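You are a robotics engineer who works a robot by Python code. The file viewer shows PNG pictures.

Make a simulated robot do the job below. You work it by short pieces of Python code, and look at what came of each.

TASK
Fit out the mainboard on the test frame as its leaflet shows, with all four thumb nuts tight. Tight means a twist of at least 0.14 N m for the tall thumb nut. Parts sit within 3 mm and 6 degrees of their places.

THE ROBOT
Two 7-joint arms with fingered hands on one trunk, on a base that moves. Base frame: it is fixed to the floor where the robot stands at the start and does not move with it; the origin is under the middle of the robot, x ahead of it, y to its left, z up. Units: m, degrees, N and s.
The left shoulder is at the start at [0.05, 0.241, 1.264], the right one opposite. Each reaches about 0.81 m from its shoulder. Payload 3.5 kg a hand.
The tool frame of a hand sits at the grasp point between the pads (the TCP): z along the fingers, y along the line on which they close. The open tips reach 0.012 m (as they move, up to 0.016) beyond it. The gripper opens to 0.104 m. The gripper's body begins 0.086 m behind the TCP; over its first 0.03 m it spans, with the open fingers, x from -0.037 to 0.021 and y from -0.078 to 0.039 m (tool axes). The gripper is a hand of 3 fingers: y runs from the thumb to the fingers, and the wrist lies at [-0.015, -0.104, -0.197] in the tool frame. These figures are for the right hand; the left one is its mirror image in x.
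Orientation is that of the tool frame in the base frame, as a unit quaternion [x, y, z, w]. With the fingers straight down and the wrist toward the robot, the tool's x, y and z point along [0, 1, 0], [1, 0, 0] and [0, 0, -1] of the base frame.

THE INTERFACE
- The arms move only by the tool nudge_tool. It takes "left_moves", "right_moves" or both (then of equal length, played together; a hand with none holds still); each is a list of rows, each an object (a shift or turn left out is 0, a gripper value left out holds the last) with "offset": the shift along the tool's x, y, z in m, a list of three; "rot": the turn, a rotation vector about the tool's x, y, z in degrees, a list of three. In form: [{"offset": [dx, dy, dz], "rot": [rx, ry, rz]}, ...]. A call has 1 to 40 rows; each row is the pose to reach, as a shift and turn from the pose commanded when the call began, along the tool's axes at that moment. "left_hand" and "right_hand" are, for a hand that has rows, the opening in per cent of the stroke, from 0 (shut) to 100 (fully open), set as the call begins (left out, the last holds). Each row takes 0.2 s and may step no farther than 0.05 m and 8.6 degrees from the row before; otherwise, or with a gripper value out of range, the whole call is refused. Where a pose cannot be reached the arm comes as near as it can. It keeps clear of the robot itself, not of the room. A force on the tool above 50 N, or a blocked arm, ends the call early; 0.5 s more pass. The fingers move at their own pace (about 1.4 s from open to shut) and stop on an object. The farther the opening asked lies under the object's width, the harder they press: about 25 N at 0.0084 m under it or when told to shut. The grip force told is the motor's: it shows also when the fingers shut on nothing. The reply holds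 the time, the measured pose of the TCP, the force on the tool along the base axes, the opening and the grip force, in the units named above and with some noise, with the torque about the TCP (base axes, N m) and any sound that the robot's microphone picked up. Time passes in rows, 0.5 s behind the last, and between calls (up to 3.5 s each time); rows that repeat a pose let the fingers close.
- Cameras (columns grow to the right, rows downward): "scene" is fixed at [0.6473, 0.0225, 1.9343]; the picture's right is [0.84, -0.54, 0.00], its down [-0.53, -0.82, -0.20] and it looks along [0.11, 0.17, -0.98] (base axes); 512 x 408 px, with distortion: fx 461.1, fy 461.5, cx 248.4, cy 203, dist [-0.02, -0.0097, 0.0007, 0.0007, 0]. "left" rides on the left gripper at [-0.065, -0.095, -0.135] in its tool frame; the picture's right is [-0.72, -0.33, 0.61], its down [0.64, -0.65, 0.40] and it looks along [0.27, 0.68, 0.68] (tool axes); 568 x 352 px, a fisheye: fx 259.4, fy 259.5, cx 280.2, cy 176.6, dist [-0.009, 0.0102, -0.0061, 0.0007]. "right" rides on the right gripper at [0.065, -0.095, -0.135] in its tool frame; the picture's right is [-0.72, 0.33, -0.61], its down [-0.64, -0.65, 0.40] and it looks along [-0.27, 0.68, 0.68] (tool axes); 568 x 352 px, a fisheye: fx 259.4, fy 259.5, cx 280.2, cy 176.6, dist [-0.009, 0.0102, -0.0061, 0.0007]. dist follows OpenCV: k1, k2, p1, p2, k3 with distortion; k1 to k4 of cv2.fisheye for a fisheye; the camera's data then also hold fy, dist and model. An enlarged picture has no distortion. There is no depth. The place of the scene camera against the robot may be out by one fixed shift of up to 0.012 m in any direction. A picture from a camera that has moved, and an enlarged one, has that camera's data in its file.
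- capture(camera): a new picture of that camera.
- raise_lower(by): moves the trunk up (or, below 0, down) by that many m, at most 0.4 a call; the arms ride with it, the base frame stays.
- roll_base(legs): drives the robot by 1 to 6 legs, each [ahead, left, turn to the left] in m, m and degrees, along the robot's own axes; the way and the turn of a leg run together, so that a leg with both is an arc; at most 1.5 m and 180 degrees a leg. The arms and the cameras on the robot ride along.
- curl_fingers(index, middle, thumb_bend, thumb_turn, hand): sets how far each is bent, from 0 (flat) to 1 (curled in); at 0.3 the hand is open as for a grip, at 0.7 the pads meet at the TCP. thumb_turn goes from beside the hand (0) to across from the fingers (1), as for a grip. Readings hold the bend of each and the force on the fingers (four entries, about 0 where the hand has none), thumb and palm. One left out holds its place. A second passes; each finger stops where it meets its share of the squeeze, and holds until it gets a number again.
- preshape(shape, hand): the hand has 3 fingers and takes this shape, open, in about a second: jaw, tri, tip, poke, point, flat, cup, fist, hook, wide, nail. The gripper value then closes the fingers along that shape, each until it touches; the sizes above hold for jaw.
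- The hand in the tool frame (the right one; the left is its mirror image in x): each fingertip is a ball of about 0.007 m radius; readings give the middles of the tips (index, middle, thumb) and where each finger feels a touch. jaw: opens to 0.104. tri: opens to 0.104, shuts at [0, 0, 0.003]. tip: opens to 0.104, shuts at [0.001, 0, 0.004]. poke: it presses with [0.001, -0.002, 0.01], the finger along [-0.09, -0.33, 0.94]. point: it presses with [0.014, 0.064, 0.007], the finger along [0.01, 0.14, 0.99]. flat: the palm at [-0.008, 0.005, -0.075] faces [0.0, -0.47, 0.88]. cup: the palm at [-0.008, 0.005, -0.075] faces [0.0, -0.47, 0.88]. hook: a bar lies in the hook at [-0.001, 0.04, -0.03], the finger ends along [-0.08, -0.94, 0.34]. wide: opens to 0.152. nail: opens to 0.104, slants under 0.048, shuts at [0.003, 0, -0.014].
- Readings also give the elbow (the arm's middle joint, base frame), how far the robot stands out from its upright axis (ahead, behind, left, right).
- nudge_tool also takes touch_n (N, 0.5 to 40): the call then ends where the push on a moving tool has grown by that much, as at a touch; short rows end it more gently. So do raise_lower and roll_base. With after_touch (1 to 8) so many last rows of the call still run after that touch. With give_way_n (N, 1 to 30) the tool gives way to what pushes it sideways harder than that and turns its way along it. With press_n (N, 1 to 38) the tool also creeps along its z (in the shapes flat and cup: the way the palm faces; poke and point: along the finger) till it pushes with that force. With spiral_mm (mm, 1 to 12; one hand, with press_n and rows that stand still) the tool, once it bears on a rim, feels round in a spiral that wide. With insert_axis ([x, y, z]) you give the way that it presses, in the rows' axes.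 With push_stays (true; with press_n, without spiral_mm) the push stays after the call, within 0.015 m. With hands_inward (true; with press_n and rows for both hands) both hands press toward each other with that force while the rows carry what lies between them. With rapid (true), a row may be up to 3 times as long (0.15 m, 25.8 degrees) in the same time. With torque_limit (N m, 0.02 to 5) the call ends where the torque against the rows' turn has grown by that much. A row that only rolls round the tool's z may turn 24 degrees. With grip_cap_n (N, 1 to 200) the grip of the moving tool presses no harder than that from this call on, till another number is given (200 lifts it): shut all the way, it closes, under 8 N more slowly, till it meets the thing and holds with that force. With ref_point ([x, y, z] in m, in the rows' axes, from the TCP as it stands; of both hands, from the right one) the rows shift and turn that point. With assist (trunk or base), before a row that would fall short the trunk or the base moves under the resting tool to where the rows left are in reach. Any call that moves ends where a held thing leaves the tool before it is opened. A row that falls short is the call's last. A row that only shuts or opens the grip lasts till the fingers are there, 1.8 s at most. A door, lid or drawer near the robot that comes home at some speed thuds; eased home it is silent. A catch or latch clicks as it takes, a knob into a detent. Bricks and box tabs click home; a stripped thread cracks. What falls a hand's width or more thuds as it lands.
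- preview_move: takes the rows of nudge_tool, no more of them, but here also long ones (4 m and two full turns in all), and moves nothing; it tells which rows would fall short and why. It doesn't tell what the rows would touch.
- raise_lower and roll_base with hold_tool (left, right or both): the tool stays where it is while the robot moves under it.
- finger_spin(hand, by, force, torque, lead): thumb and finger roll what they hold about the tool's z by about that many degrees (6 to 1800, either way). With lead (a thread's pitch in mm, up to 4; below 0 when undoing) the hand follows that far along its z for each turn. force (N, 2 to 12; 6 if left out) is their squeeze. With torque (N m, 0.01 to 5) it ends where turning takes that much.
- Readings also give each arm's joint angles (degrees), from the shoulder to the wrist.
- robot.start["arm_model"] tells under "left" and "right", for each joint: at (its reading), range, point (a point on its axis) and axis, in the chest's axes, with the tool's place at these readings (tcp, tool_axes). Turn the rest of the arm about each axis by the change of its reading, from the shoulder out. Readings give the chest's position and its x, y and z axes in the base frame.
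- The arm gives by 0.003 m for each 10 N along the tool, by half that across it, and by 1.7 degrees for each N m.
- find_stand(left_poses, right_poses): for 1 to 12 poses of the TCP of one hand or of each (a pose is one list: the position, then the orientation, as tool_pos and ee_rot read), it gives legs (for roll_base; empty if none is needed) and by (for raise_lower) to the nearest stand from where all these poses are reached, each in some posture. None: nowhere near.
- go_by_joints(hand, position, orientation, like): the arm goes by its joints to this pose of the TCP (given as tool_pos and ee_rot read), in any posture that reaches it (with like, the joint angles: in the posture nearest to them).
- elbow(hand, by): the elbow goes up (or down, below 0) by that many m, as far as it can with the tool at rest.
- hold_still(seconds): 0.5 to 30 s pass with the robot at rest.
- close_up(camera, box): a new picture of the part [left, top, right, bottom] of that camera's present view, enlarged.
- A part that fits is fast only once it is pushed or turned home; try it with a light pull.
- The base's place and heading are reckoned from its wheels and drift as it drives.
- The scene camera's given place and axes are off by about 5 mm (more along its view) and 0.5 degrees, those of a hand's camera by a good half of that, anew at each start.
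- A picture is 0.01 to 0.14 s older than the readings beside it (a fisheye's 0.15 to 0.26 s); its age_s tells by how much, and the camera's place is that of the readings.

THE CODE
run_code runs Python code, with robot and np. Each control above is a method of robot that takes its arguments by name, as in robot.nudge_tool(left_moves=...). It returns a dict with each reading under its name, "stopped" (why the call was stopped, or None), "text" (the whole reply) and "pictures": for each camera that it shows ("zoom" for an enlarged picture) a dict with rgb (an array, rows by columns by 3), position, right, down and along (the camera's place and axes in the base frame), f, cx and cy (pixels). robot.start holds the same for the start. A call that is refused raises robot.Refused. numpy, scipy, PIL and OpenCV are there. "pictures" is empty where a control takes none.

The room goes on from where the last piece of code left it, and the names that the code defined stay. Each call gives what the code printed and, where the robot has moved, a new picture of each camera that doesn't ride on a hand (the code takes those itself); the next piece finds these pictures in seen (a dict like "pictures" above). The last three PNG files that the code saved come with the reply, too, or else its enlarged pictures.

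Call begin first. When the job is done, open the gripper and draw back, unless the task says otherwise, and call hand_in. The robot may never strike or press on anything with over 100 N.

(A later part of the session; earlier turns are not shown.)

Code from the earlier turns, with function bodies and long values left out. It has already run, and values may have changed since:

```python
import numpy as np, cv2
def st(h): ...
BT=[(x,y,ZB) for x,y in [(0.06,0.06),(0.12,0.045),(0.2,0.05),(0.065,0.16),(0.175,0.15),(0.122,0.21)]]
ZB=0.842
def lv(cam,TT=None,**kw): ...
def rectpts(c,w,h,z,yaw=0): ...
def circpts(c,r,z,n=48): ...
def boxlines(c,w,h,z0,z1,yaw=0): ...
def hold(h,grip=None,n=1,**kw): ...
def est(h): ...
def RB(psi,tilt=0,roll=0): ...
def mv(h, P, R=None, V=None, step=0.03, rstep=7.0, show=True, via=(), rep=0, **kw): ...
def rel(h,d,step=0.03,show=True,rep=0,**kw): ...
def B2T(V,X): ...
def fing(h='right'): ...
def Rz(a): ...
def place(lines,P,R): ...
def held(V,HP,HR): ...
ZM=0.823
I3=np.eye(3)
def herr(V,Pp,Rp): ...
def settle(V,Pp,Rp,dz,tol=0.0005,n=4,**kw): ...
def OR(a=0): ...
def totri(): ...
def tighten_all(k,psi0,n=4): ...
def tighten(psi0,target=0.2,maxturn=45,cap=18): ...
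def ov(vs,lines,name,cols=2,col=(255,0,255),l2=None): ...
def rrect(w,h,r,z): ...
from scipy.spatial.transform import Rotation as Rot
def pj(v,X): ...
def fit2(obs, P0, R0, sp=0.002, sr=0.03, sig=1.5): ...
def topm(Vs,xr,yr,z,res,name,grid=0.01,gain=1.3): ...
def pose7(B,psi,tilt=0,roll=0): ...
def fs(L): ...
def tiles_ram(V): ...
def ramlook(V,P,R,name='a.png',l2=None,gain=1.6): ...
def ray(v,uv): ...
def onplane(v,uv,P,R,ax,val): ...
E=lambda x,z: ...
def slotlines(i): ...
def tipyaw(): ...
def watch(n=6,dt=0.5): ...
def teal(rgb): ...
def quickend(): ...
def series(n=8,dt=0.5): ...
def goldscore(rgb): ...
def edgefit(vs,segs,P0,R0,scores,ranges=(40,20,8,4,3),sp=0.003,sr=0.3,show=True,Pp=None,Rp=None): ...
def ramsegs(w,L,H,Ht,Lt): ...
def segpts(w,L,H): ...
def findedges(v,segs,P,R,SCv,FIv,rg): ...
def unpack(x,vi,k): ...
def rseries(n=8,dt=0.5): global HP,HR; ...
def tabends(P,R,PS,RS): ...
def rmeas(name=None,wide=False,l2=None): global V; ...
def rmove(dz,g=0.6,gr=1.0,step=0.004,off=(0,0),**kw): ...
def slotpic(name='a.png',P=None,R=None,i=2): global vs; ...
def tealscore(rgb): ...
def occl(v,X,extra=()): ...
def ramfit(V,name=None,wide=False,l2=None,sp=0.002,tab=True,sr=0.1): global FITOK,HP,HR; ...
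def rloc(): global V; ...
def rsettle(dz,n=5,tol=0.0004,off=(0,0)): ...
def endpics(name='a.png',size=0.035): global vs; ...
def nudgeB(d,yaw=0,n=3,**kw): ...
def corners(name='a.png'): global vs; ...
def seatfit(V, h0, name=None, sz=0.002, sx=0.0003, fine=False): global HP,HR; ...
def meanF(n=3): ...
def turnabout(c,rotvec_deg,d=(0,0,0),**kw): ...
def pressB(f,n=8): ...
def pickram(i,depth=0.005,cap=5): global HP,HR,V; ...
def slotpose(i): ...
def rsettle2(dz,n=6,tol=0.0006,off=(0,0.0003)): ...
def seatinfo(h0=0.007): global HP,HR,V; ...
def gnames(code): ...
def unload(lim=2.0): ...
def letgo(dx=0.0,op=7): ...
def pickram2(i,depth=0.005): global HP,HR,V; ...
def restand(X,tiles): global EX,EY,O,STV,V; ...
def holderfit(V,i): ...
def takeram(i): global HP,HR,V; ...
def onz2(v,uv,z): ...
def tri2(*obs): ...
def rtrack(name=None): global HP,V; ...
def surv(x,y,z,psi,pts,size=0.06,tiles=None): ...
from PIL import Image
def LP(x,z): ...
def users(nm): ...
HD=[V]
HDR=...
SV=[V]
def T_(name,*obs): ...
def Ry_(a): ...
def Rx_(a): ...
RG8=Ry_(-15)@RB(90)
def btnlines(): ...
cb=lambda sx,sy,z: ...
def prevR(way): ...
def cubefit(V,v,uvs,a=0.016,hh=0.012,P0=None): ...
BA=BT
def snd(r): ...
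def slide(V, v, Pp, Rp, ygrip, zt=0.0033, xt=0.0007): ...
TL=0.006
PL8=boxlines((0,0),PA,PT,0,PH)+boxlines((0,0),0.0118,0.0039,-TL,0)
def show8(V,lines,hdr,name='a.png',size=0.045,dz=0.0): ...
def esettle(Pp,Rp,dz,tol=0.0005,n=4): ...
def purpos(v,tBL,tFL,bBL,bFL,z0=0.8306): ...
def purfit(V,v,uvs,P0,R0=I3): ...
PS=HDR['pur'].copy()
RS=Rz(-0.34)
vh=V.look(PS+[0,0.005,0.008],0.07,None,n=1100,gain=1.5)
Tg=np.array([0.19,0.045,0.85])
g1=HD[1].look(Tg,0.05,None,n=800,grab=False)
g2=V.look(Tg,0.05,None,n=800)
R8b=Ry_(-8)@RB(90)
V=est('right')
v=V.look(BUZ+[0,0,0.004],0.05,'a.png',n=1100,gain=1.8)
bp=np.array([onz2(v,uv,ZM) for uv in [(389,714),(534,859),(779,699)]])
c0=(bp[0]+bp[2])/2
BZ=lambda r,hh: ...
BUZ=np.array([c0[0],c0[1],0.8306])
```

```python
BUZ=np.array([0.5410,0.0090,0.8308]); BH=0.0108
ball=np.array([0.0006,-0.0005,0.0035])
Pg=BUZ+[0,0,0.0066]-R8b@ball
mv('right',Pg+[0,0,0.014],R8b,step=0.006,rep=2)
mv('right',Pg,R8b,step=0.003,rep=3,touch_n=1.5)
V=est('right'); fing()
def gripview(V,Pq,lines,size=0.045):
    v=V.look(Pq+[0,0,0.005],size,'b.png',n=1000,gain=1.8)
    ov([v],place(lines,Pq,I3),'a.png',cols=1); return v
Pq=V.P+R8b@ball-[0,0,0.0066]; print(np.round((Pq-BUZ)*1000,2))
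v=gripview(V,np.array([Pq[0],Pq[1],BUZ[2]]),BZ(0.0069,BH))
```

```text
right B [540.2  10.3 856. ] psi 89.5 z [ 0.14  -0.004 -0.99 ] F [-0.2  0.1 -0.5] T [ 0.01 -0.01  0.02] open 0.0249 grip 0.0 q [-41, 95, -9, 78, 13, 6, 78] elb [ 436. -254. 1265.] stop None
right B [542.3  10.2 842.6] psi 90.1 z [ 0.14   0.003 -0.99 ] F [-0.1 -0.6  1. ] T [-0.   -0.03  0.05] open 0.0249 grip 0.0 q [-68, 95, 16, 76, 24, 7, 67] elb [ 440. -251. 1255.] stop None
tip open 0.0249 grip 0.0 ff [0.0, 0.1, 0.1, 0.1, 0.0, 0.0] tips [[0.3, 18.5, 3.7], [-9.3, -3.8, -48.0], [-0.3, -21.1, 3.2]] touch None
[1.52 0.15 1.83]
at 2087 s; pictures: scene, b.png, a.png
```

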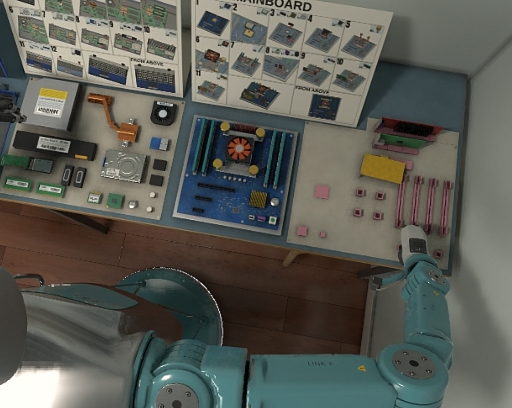

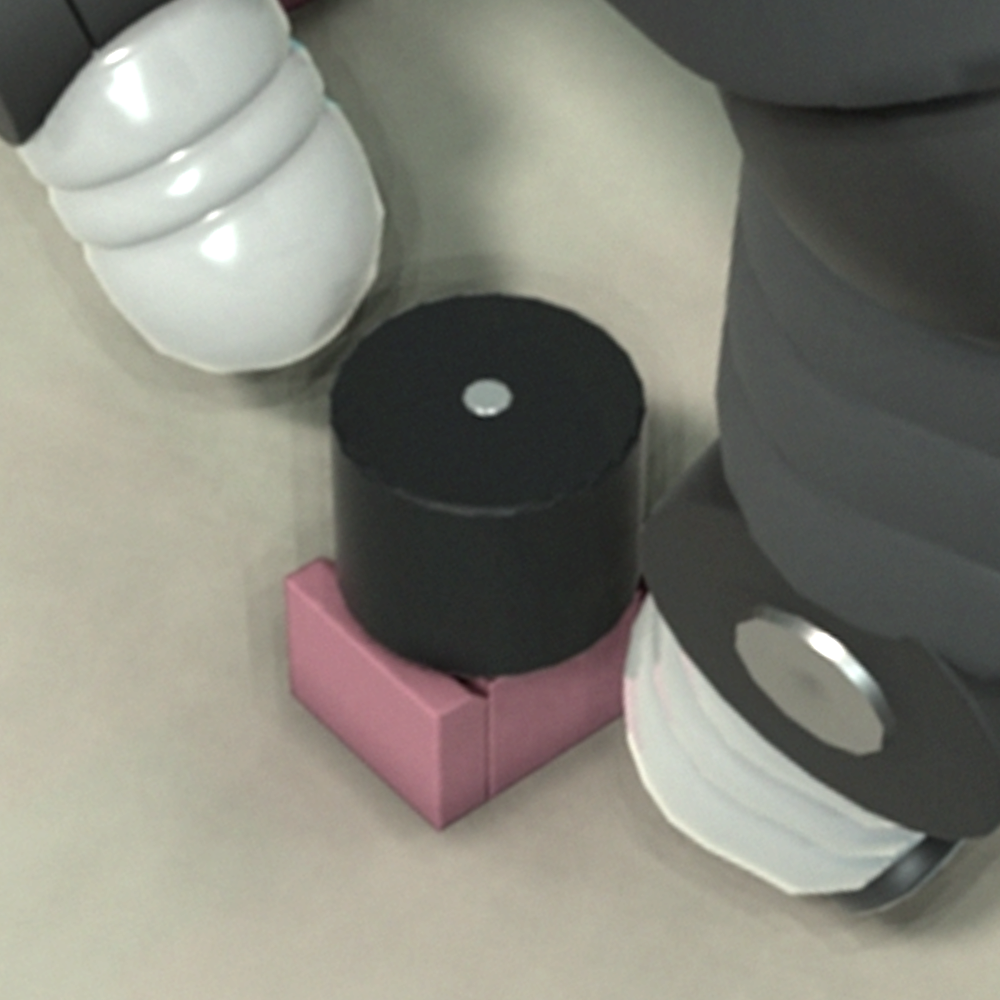

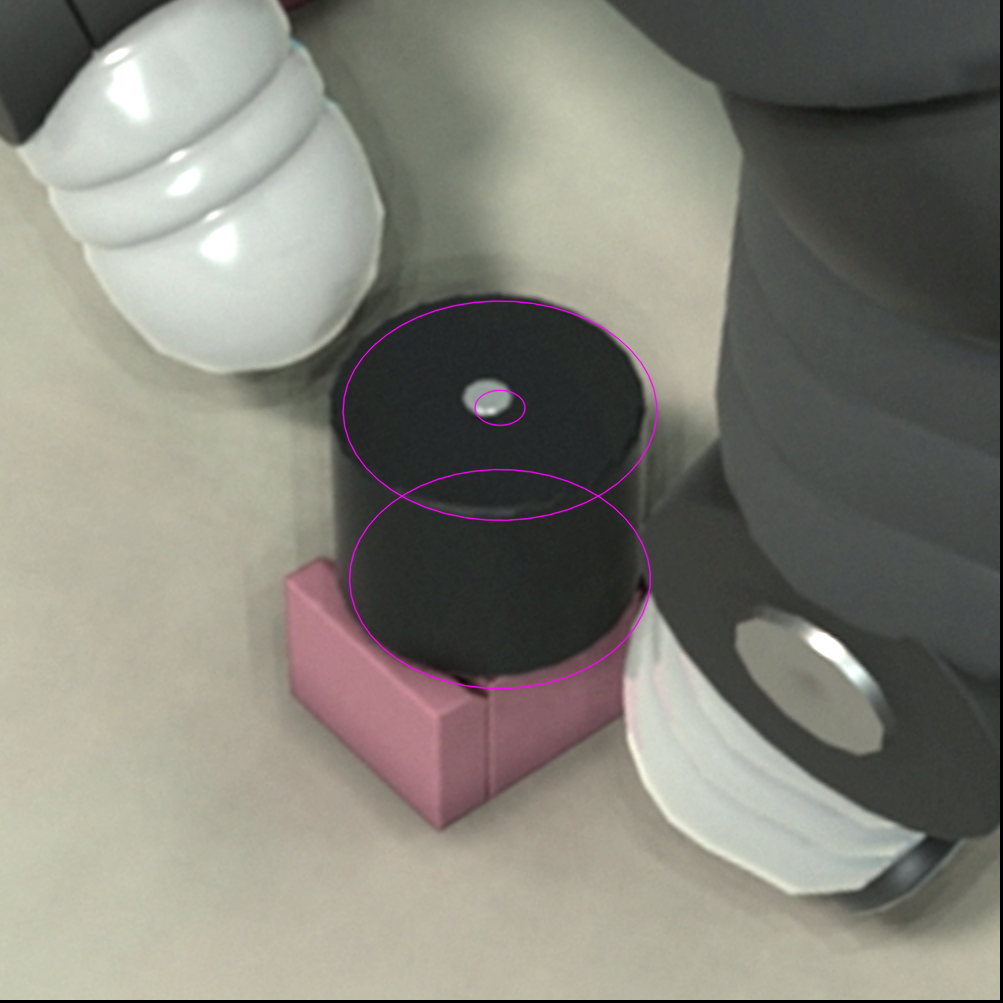

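```python
c1=onz2(v,(487,398),0.8419); e=np.array([c1[0],c1[1],BUZ[2]+0.0066])-R8b@ball-V.P; print(np.round(e*1000,2))
P_b=V.P.copy()
nudgeB([e[0]*0.7,e[1]*0.8,e[2]*0.7],n=4)
V=est('right'); Pq=V.P+R8b@ball-[0,0,0.0066]; print(np.round((Pq-BUZ)*1000,2))
v=gripview(V,np.array([Pq[0],Pq[1],BUZ[2]]),BZ(0.0069,BH))
```

```text
[-0.24  0.56 -1.83]
[ 1.52 -0.99 -0.66]
at 2089 s; pictures: scene, b.png, a.png
```

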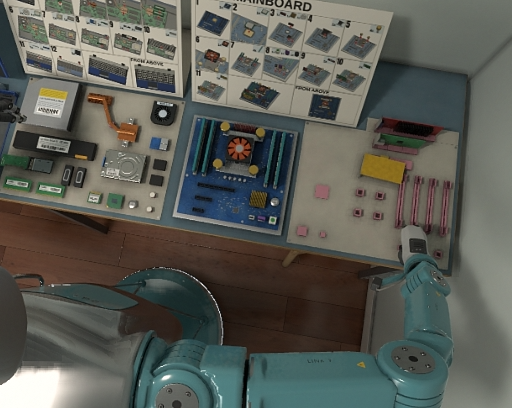

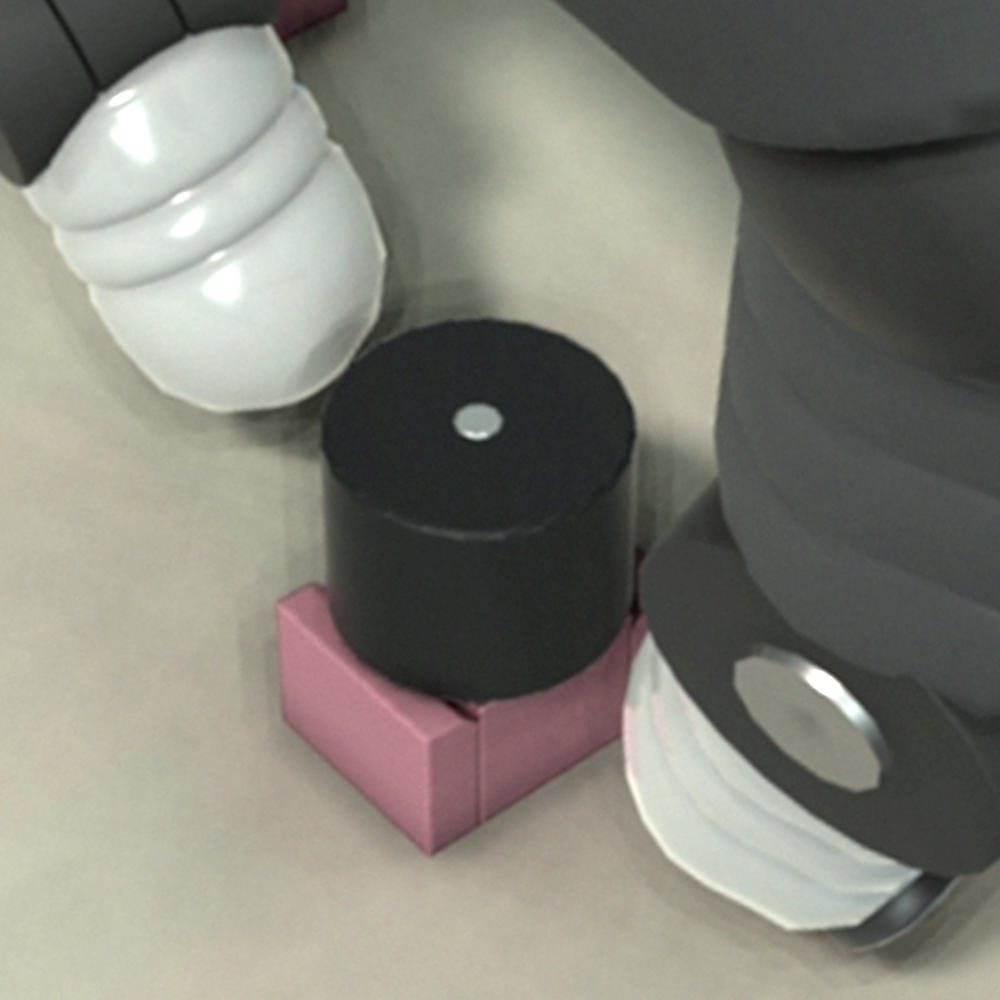

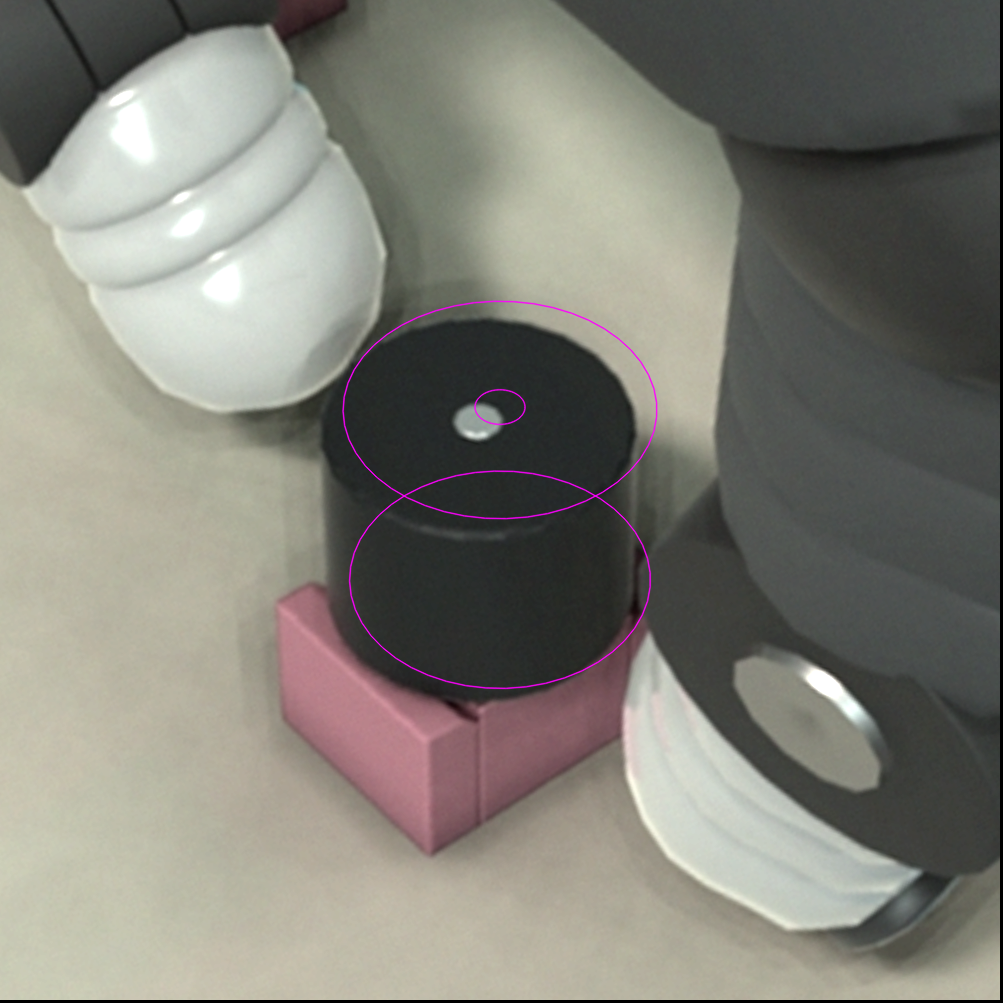

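```python
def estN(n=6):
    Ps=[];Rs=[]
    for i in range(n):
        hold('right',None,1); V_=est('right'); Ps.append(V_.P.copy()); Rs.append(V_.Rt.copy())
    Ps=np.array(Ps); print('sd',np.round(Ps.std(0)*1000,2),'mean',np.round(Ps.mean(0)*1000,2))
    return V_,Ps.mean(0)
V,Pm=estN(5)
Pq=V.P+R8b@ball-[0,0,0.0066]
zrel=BUZ[2]+(V.P[2]-Pm[2])
v=gripview(V,np.array([Pq[0],Pq[1],zrel]),BZ(0.0069,BH))
print('grip height over body bottom',np.round(((Pm+R8b@ball)[2]-BUZ[2])*1000,2))
```

```text
sd [0.03 0.03 0.02] mean [542.57   8.56 840.32]
grip height over body bottom 5.97
at 2090 s; pictures: scene, b.png, a.png
```

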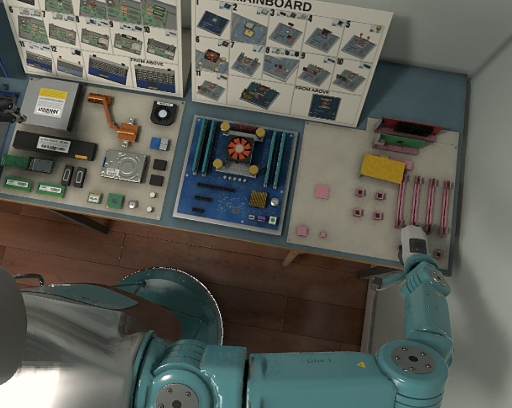

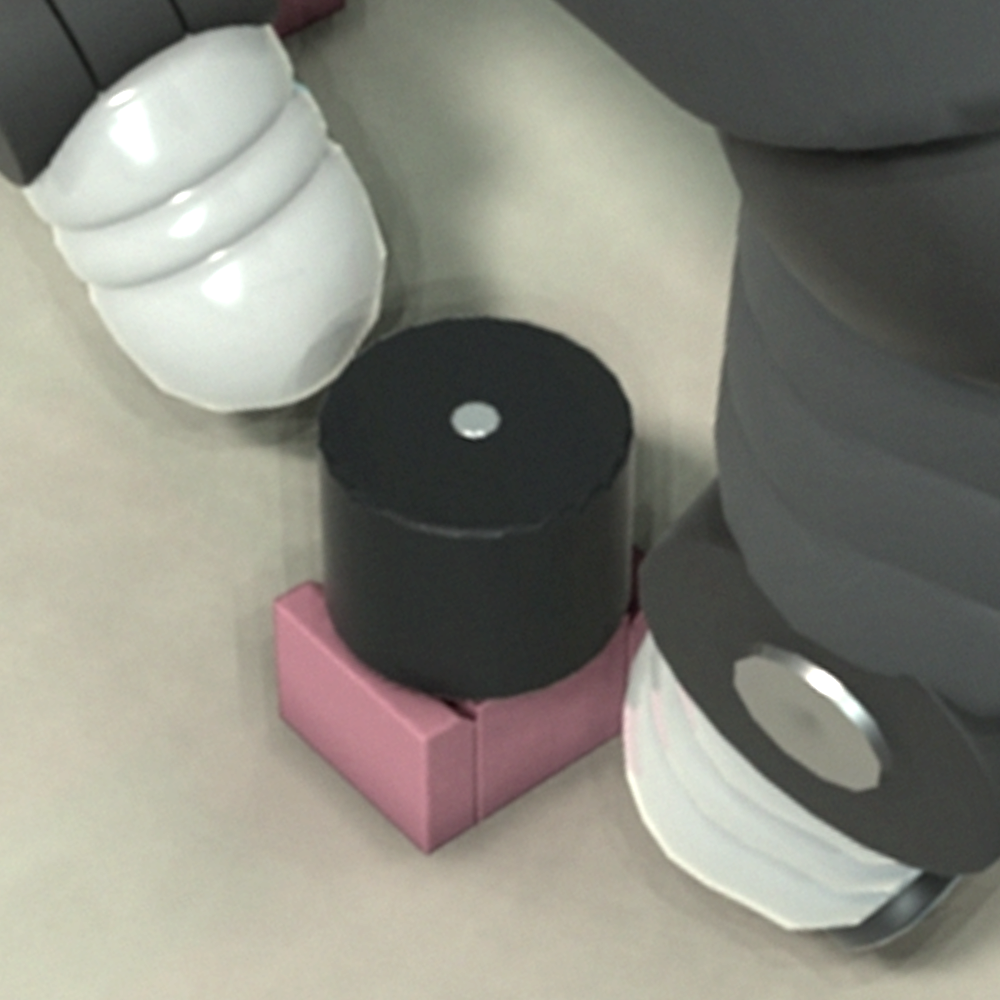

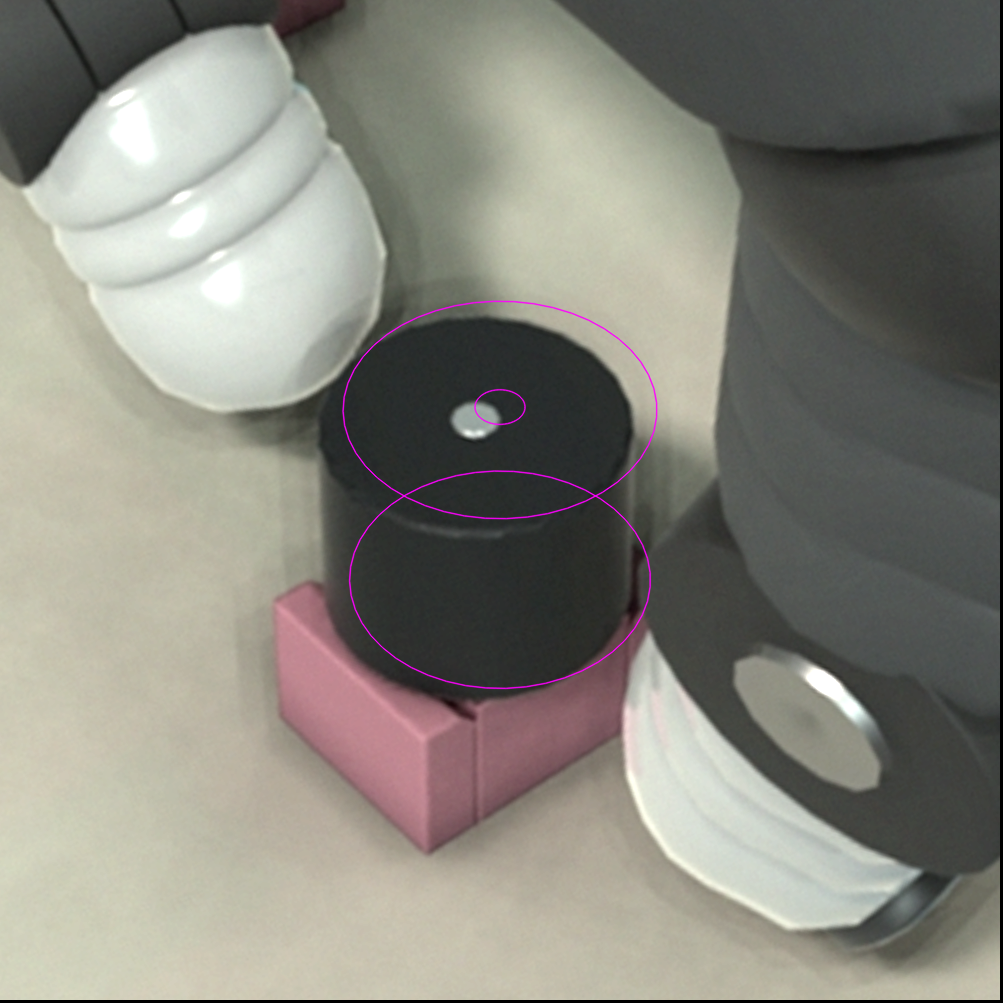

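```python
nudgeB([-0.0011,0.0002,0.0004],n=4)
V=est('right'); Pq=V.P+R8b@ball-[0,0,0.0066]
v=V.look(Pq+[0,0,0.005],0.045,None,n=600,gain=1.8)
ov([v],place(BZ(0.0069,BH),np.array([Pq[0],Pq[1],BUZ[2]]),I3),'b.png',cols=1)
print('grip height',np.round(((V.P+R8b@ball)[2]-BUZ[2])*1000,2))
```

```text
grip height 7.71
at 2091 s; pictures: scene, b.png
```

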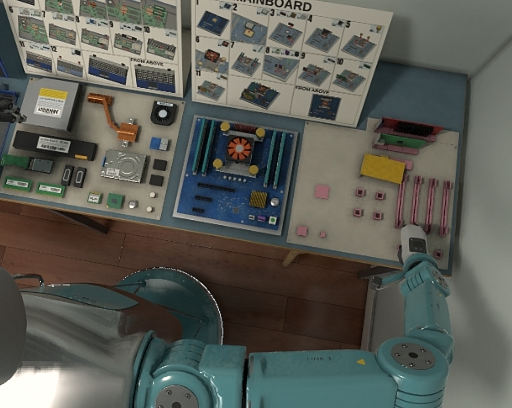

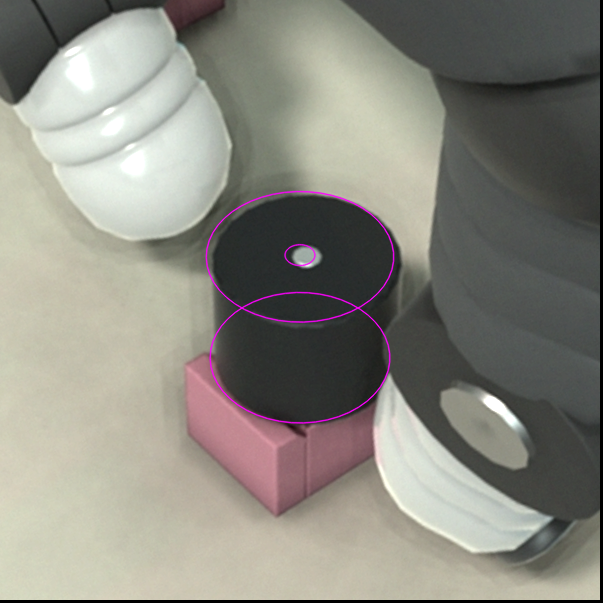

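```python
nudgeB([0.0001,-0.0002,-0.0008],n=3)
hold('right',0,8,grip_cap_n=5); fing(); st('right')
V=est('right'); v1=V.look(BUZ+[0,0,0.004],0.04,None,n=700,gain=1.8)
print('grip height',np.round(((V.P+R8b@ball)[2]-BUZ[2])*1000,2))
rel('right',(0,0,0.025),step=0.003,rep=2); fing()
V=est('right'); v2=V.look(BUZ+[0,0,0.029],0.04,None,n=700,gain=1.8)
Image.fromarray(np.hstack([v1['rgb'],v2['rgb']])).save('a.png')
```

```text
tip open 0.0082 grip 4.4 ff [6.4, 0.1, 0.1, 0.0, 4.8, 0.0] tips [[0.7, 9.6, 5.2], [-8.8, -2.3, -56.9], [-0.3, -14.9, 2.9]] touch [[0.0003, 0.0048, 0.0046], None, [-0.0003, -0.0093, 0.0032]]
right B [540.2  11.  840. ] psi 90.1 z [ 0.139  0.005 -0.99 ] F [-0.7  1.   0.5] T [ 0.03 -0.05  0.01] open 0.0082 grip 4.4 q [-68, 97, 13, 75, 43, 8, 50] elb [ 434. -239. 1260.] stop None
grip height 6.07
right B [541.1   9.5 864.7] psi 90.1 z [ 0.139  0.005 -0.99 ] F [ 0.2 -0.5 -0.3] T [-0.01  0.01  0.01] open 0.0079 grip 4.9 q [-37, 99, -17, 79, 41, 8, 54] elb [ 439. -247. 1283.] stop None
tip open 0.0079 grip 4.9 ff [5.7, 0.1, 0.0, 0.1, 5.8, 0.0] tips [[1.6, 8.7, 3.7], [-8.8, -2.3, -56.9], [-0.3, -14.9, 2.9]] touch [[-0.0003, 0.0042, 0.0044], None, [0.0004, -0.0087, 0.003]]
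at 2097 s; pictures: scene, a.png
```

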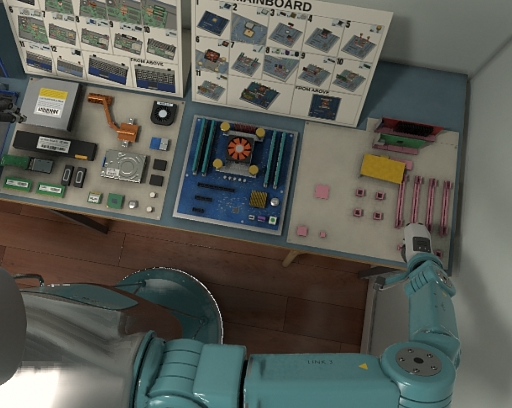

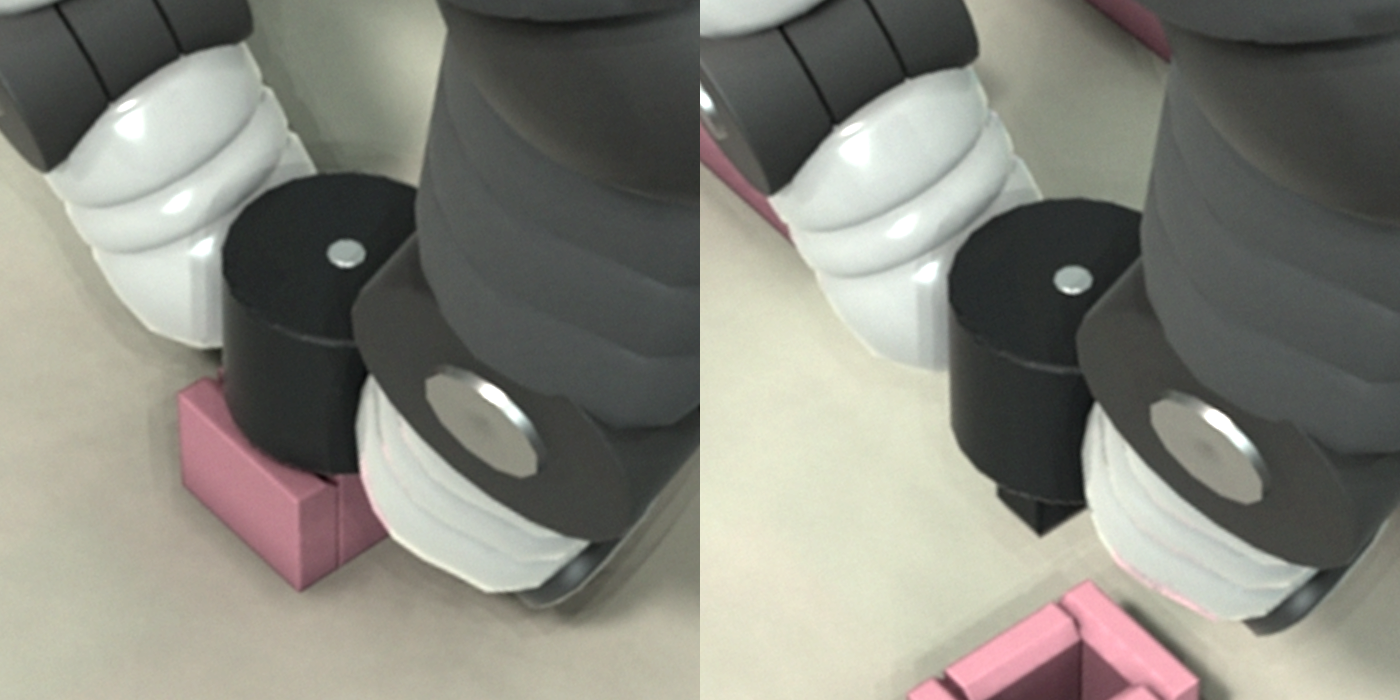

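```python
rel('right',(-0.03,0,0.05),step=0.012)
mv('right',np.array([0.38,0.018,0.925]),R8b,step=0.02)
mv('right',np.array([0.176,0.020,0.925]),R8b,step=0.02,rep=1)
mv('right',np.array([0.1765,0.0205,0.884]),R8b,step=0.008,rep=3)
V=lv('right',BT); fing()
v=V.look(V.P+[0,0,-0.013],0.045,'a.png',n=1100,gain=2.2)
```

```text
right B [512.4   7.9 916.1] psi 90.1 z [ 0.139  0.005 -0.99 ] F [ 0.6 -0.  -0.1] T [-0.   -0.01 -0.01] open 0.0063 grip 5.4 q [-3, 105, -47, 94, 48, 1, 48] elb [ 436. -262. 1330.] stop None
right B [378.2  19.2 925.9] psi 90.0 z [ 0.132 -0.004 -0.991] F [-0.1  0.1  0.8] T [-0.07 -0.03  0.  ] open 0.0063 grip 4.9 q [29, 100, -63, 120, 29, -30, 63] elb [ 439. -287. 1300.] stop None
right B [175.1  19.4 923.7] psi 90.1 z [ 0.14   0.003 -0.99 ] F [ 0.6 -0.1  0.1] T [-0.02  0.02 -0.01] open 0.0071 grip 5.6 q [32, 68, -61, 139, 16, -80, 69] elb [ 408. -212. 1154.] stop None
right B [175.8  20.5 882.9] psi 90.1 z [ 0.139  0.005 -0.99 ] F [ 0.3 -0.3 -0.2] T [-0.02  0.04 -0.01] open 0.007 grip 4.8 q [28, 65, -63, 133, 10, -74, 70] elb [ 404. -216. 1140.] stop None
loc right [154, 31] rms 0.37 sd [0.11 0.05 0.09] tcp [176.62  20.63 882.71] vs read [-0.3 -0.4 -0.2] rot [0.08 0.08 0.08]
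tip open 0.007 grip 4.8 ff [5.2, 0.1, 0.1, 0.0, 5.3, 0.0] tips [[1.4, 10.5, 5.5], [-8.9, -3.0, -56.5], [0.3, -15.1, 2.9]] touch [[0.0004, 0.0051, 0.0051], None, [0.0008, -0.0086, 0.0026]]
at 2105 s; pictures: scene, a.png
```

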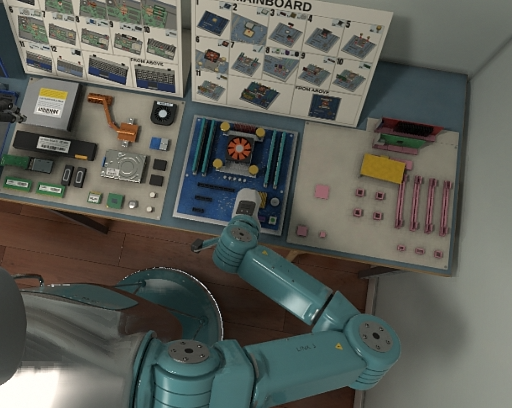

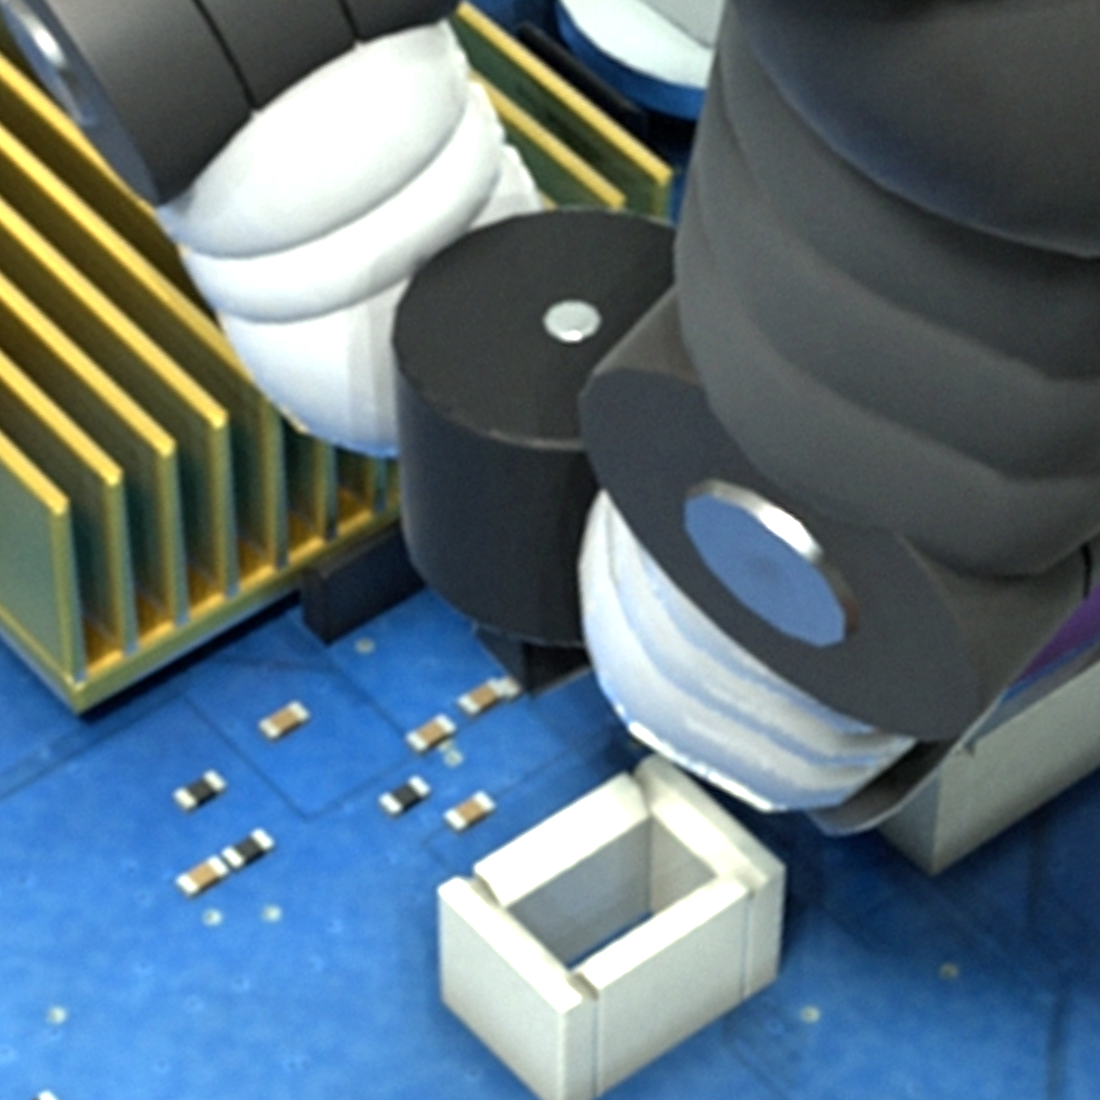

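```python
def buzfit(V,v,dot,top,bot,tab,P0,R0=I3,yg=-0.002):
    A_=lambda *x_:np.array(x_)
    obs=[(v,dot,A_(0,0,BH+0.0003))]+[(v,uv,circpts((0,0),0.00688,BH)) for uv in top]+[(v,uv,circpts((0,0),0.00688,0.0003)) for uv in bot]
    mdl={'kF':np.array([A_(-0.0039,-0.00195,-TL),A_(0.0039,-0.00195,-TL)]),'kL':np.array([A_(-0.0039,-0.00195,-TL),A_(-0.0039,0.00195,-TL)]),'kBL':A_(-0.0039,0.00195,-TL),'kFL':A_(-0.0039,-0.00195,-TL)}
    obs+=[(v,uv,mdl[k]) for k,uv in tab.items()]
    Pp,Rp=fit2(obs,P0,R0,sp=0.01,sr=0.3)
    c_=np.array(v['position']); Cm=Pp+Rp@[0,0,0.006]
    ct=B2T(V,Cm); camt=B2T(V,c_); s_=(yg-camt[1])/(ct[1]-camt[1])
    P2_=c_+s_*(Pp-c_)
    print('scale',round(s_,4),'centre in tool',np.round((camt+s_*(ct-camt))*1000,2),'P-PS',np.round((P2_-PS)*1000,2),'rot',np.round(np.degrees(Rot.from_matrix(Rp@RS.T).as_rotvec()),2),'tab',np.round((P2_+Rp@[0,0,-TL]-PS)*1000,2))
    return P2_,Rp,Pp
PS=HDR['buz'].copy(); RS=Rz(-0.34)
Pb,Rb,Pr=buzfit(V,v,(572,320),[(393,340),(418,392),(480,431),(560,445),(410,287),(470,233),(560,209),(640,215)],[(415,572),(460,613),(520,640),(575,648)],{'kBL':(477,637),'kFL':(530,696),'kF':(592,665)},V.P+[0,-0.002,-0.0095],yg=-0.0019)
BL9=BZ(0.0069,BH)+boxlines((0,0),0.0078,0.0039,-TL,0)
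ov([v],place(BL9,Pr,Rb),'a.png',cols=1)
```

```text
res [ 0.4 -0.7  1.1 -0.1 -1.8 -3.5 -3.2 -0.8 -0.2  0.7  4.6  0.2  2.   3.8 -0.   2.6 -3.   1.6 -1.8] 
 dP(model) mm [-0.46 -0.45  0.21] +- [0.19 0.25 0.32] dR [-2.64 -0.16 -7.6 ] +- [0.25 0.18 1.04]
scale 1.0029 centre in tool [ 0.73 -1.9   3.6 ] P-PS [-1.88  0.08 23.52] rot [-2.64 -0.15 -7.26] tab [-1.88 -0.19 17.53]
at 2105 s; pictures: a.png
```

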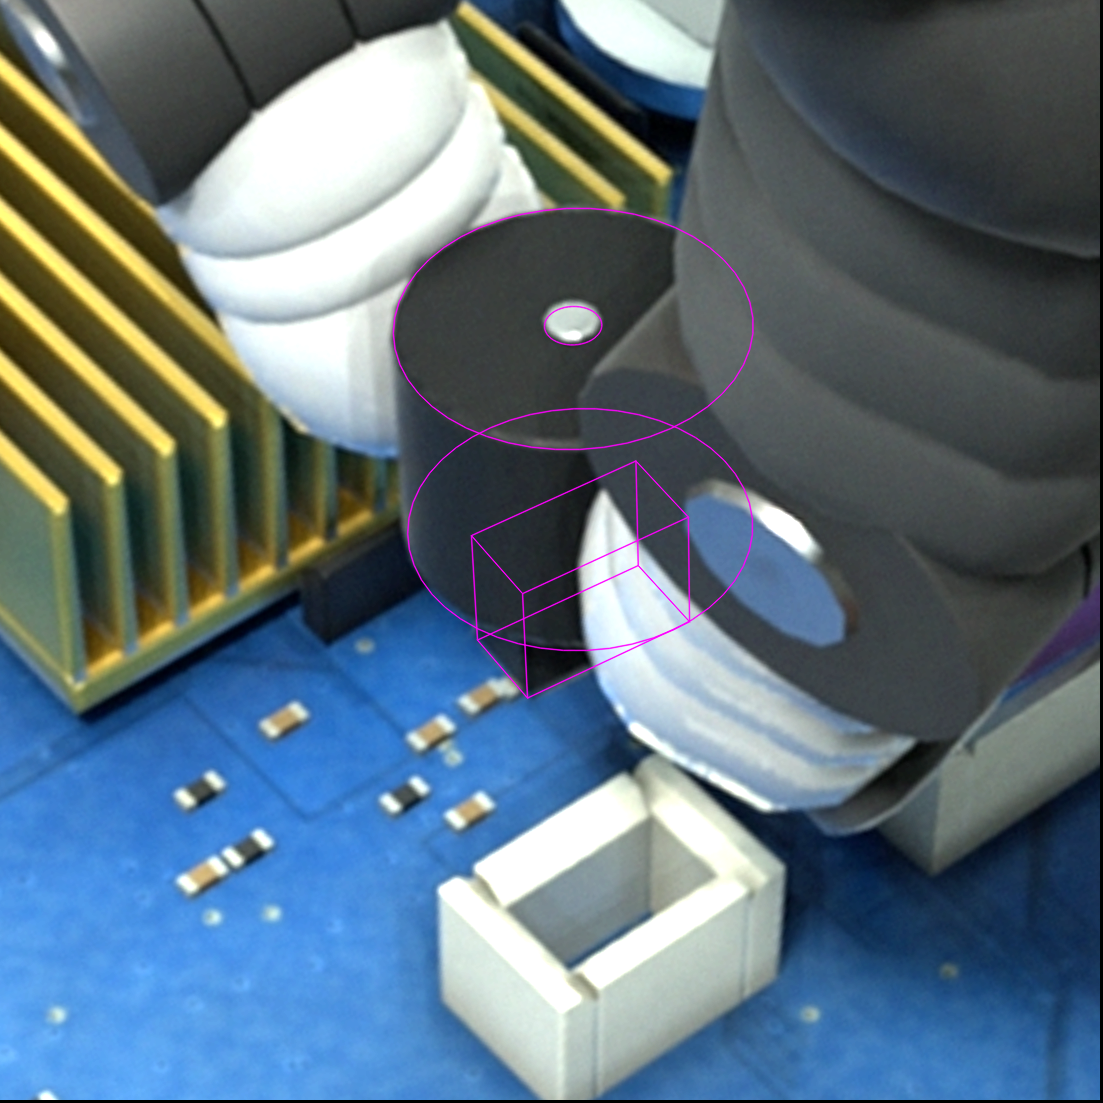

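```python
Pb=(Pb+Pr)/2
HP=B2T(V,Pb); HR=V.Rt.T@Rb
V=settle(V,PS,RS,0.015,tol=0.001,n=2)
V=settle(V,PS,RS,0.0085,tol=0.0004,n=4)
fing()
def show9(V,dz=0.0):
    Pp,Rp=held(V,HP,HR)
    v=V.look(Pp+[0,0,dz],0.036,'b.png',n=1100,gain=2.2)
    ov([v],place(BL9,Pp,Rp),'a.png',cols=1,l2=[rectpts(PS[:2],0.0128,0.0088,PS[2],-0.34),rectpts(PS[:2],0.0128,0.0088,ZB,-0.34)]); return v
v=show9(V)
```

```text
held err [ 0.22  0.13 15.82] rot [-0.47 -0.45 -0.16] F [-0.  -0.1 -0.1] None True
held err [0.92 0.03 8.28] rot [0.01 0.35 0.29] F [-0.3 -0.6 -0.2] None True
held err [-0.85 -0.15  9.05] rot [ 0.05 -0.25 -0.12] F [1.4 0.6 0. ] None True
held err [-0.19 -0.1   8.32] rot [ 0.1   0.   -0.06] F [-0.7 -0.4  0.5] None True
tip open 0.0053 grip 5.3 ff [4.8, 0.0, 0.0, 0.1, 5.0, 0.1] tips [[0.7, 8.6, 4.4], [-8.9, -3.0, -56.5], [0.3, -15.3, 3.0]] touch [[0.0008, 0.0036, 0.0053], None, [0.001, -0.0102, 0.0023]]
at 2109 s; pictures: scene, b.png, a.png
```

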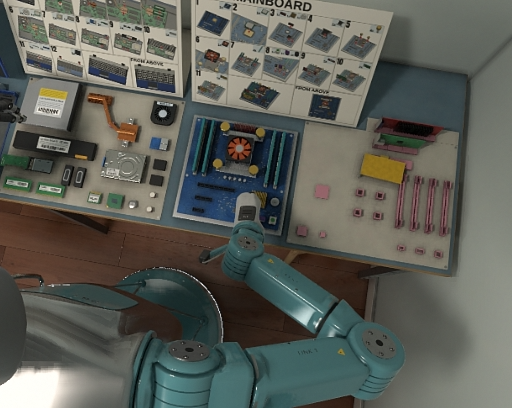

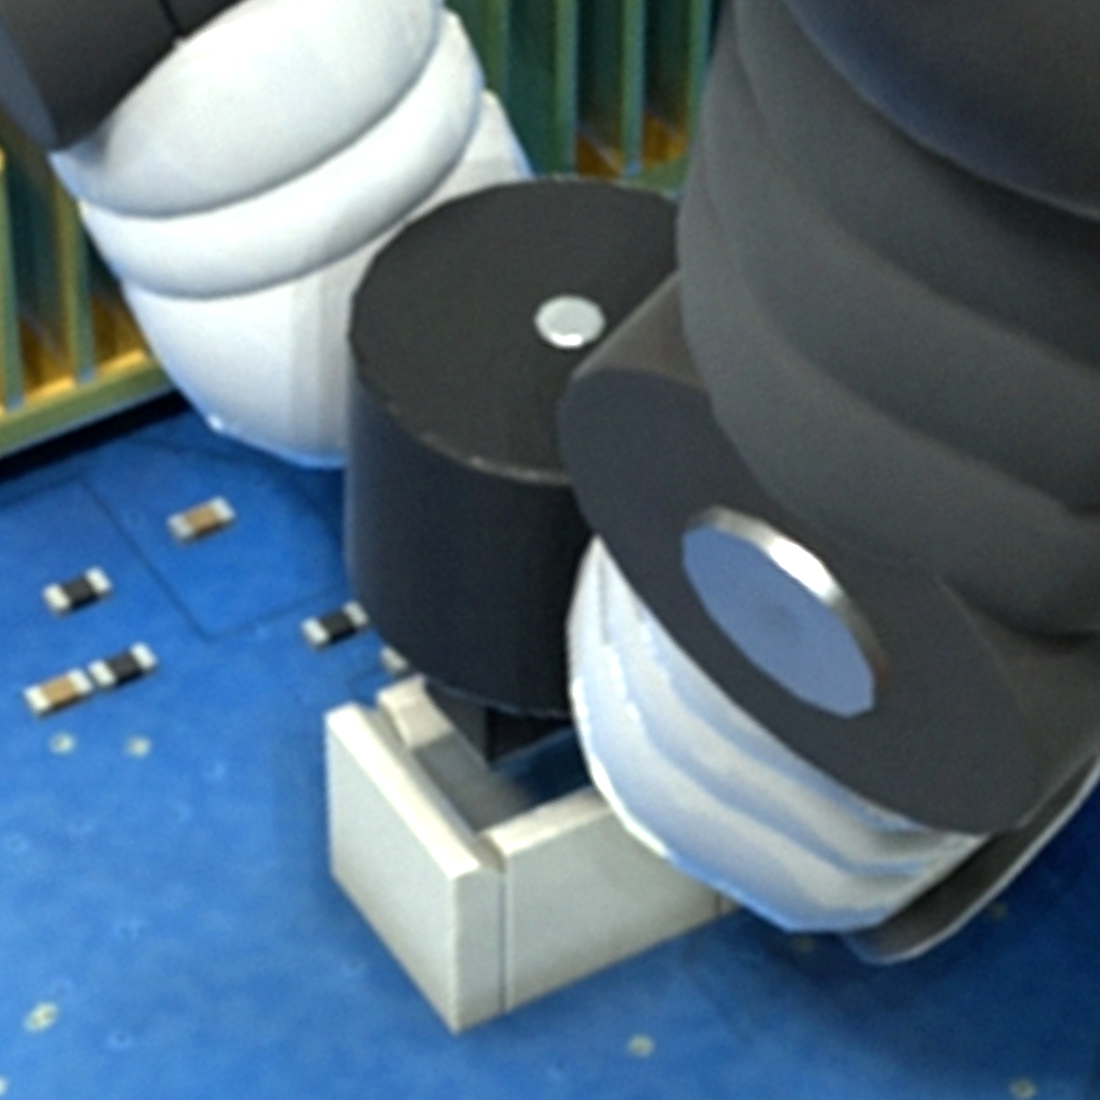

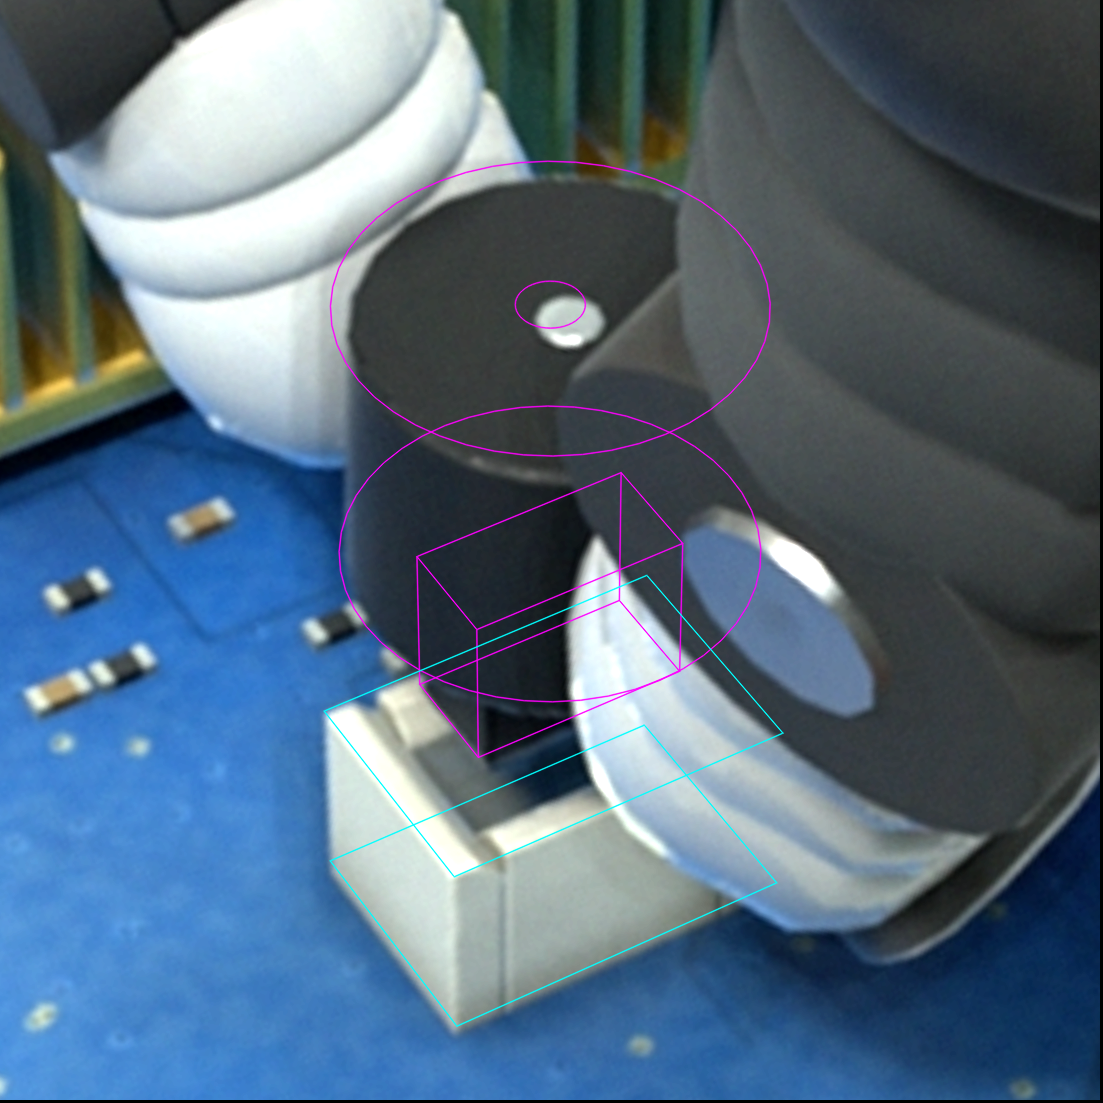

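```python
rel('right',(0,0.0006,-0.007),step=0.0007,touch_n=1.8)
pressB(3,5)
print(meanF()); fing()
V=lv('right',BA); herr(V,PS,RS)
v=show9(V)
```

```text
right B [179.   22.  865.8] psi 97.2 z [ 0.134  0.068 -0.989] F [ 0.2 -1.1 -0.2] T [-0.01  0.01 -0.04] open 0.0052 grip 5.1 q [25, 68, -65, 131, 4, -64, 69] elb [ 409. -231. 1145.] stop stopped in row 5 (right hand): the force on the tool changed by as much as was asked; the commanded pose now lies on the row's line, as far along as the tool got
[-0.352  -0.4007  2.42  ]
tip open 0.0053 grip 4.5 ff [5.1, 0.0, 0.0, 0.0, 5.5, 0.0] tips [[0.7, 8.6, 4.4], [-8.9, -3.0, -56.5], [0.3, -15.3, 3.0]] touch [[-0.0001, 0.0034, 0.0047], None, [0.001, -0.0101, 0.0034]]
loc right [105, 28] rms 0.36 sd [0.11 0.06 0.09] tcp [178.48  20.65 864.19] vs read [-1.4  0.5 -0.5] rot [0.05 0.1  0.04]
held err [0.1 0.4 5.1] rot [ 0.12 -0.01 -0.08] F [ 0.1 -0.4  2.6] None True
at 2112 s; pictures: scene, b.png, a.png
```

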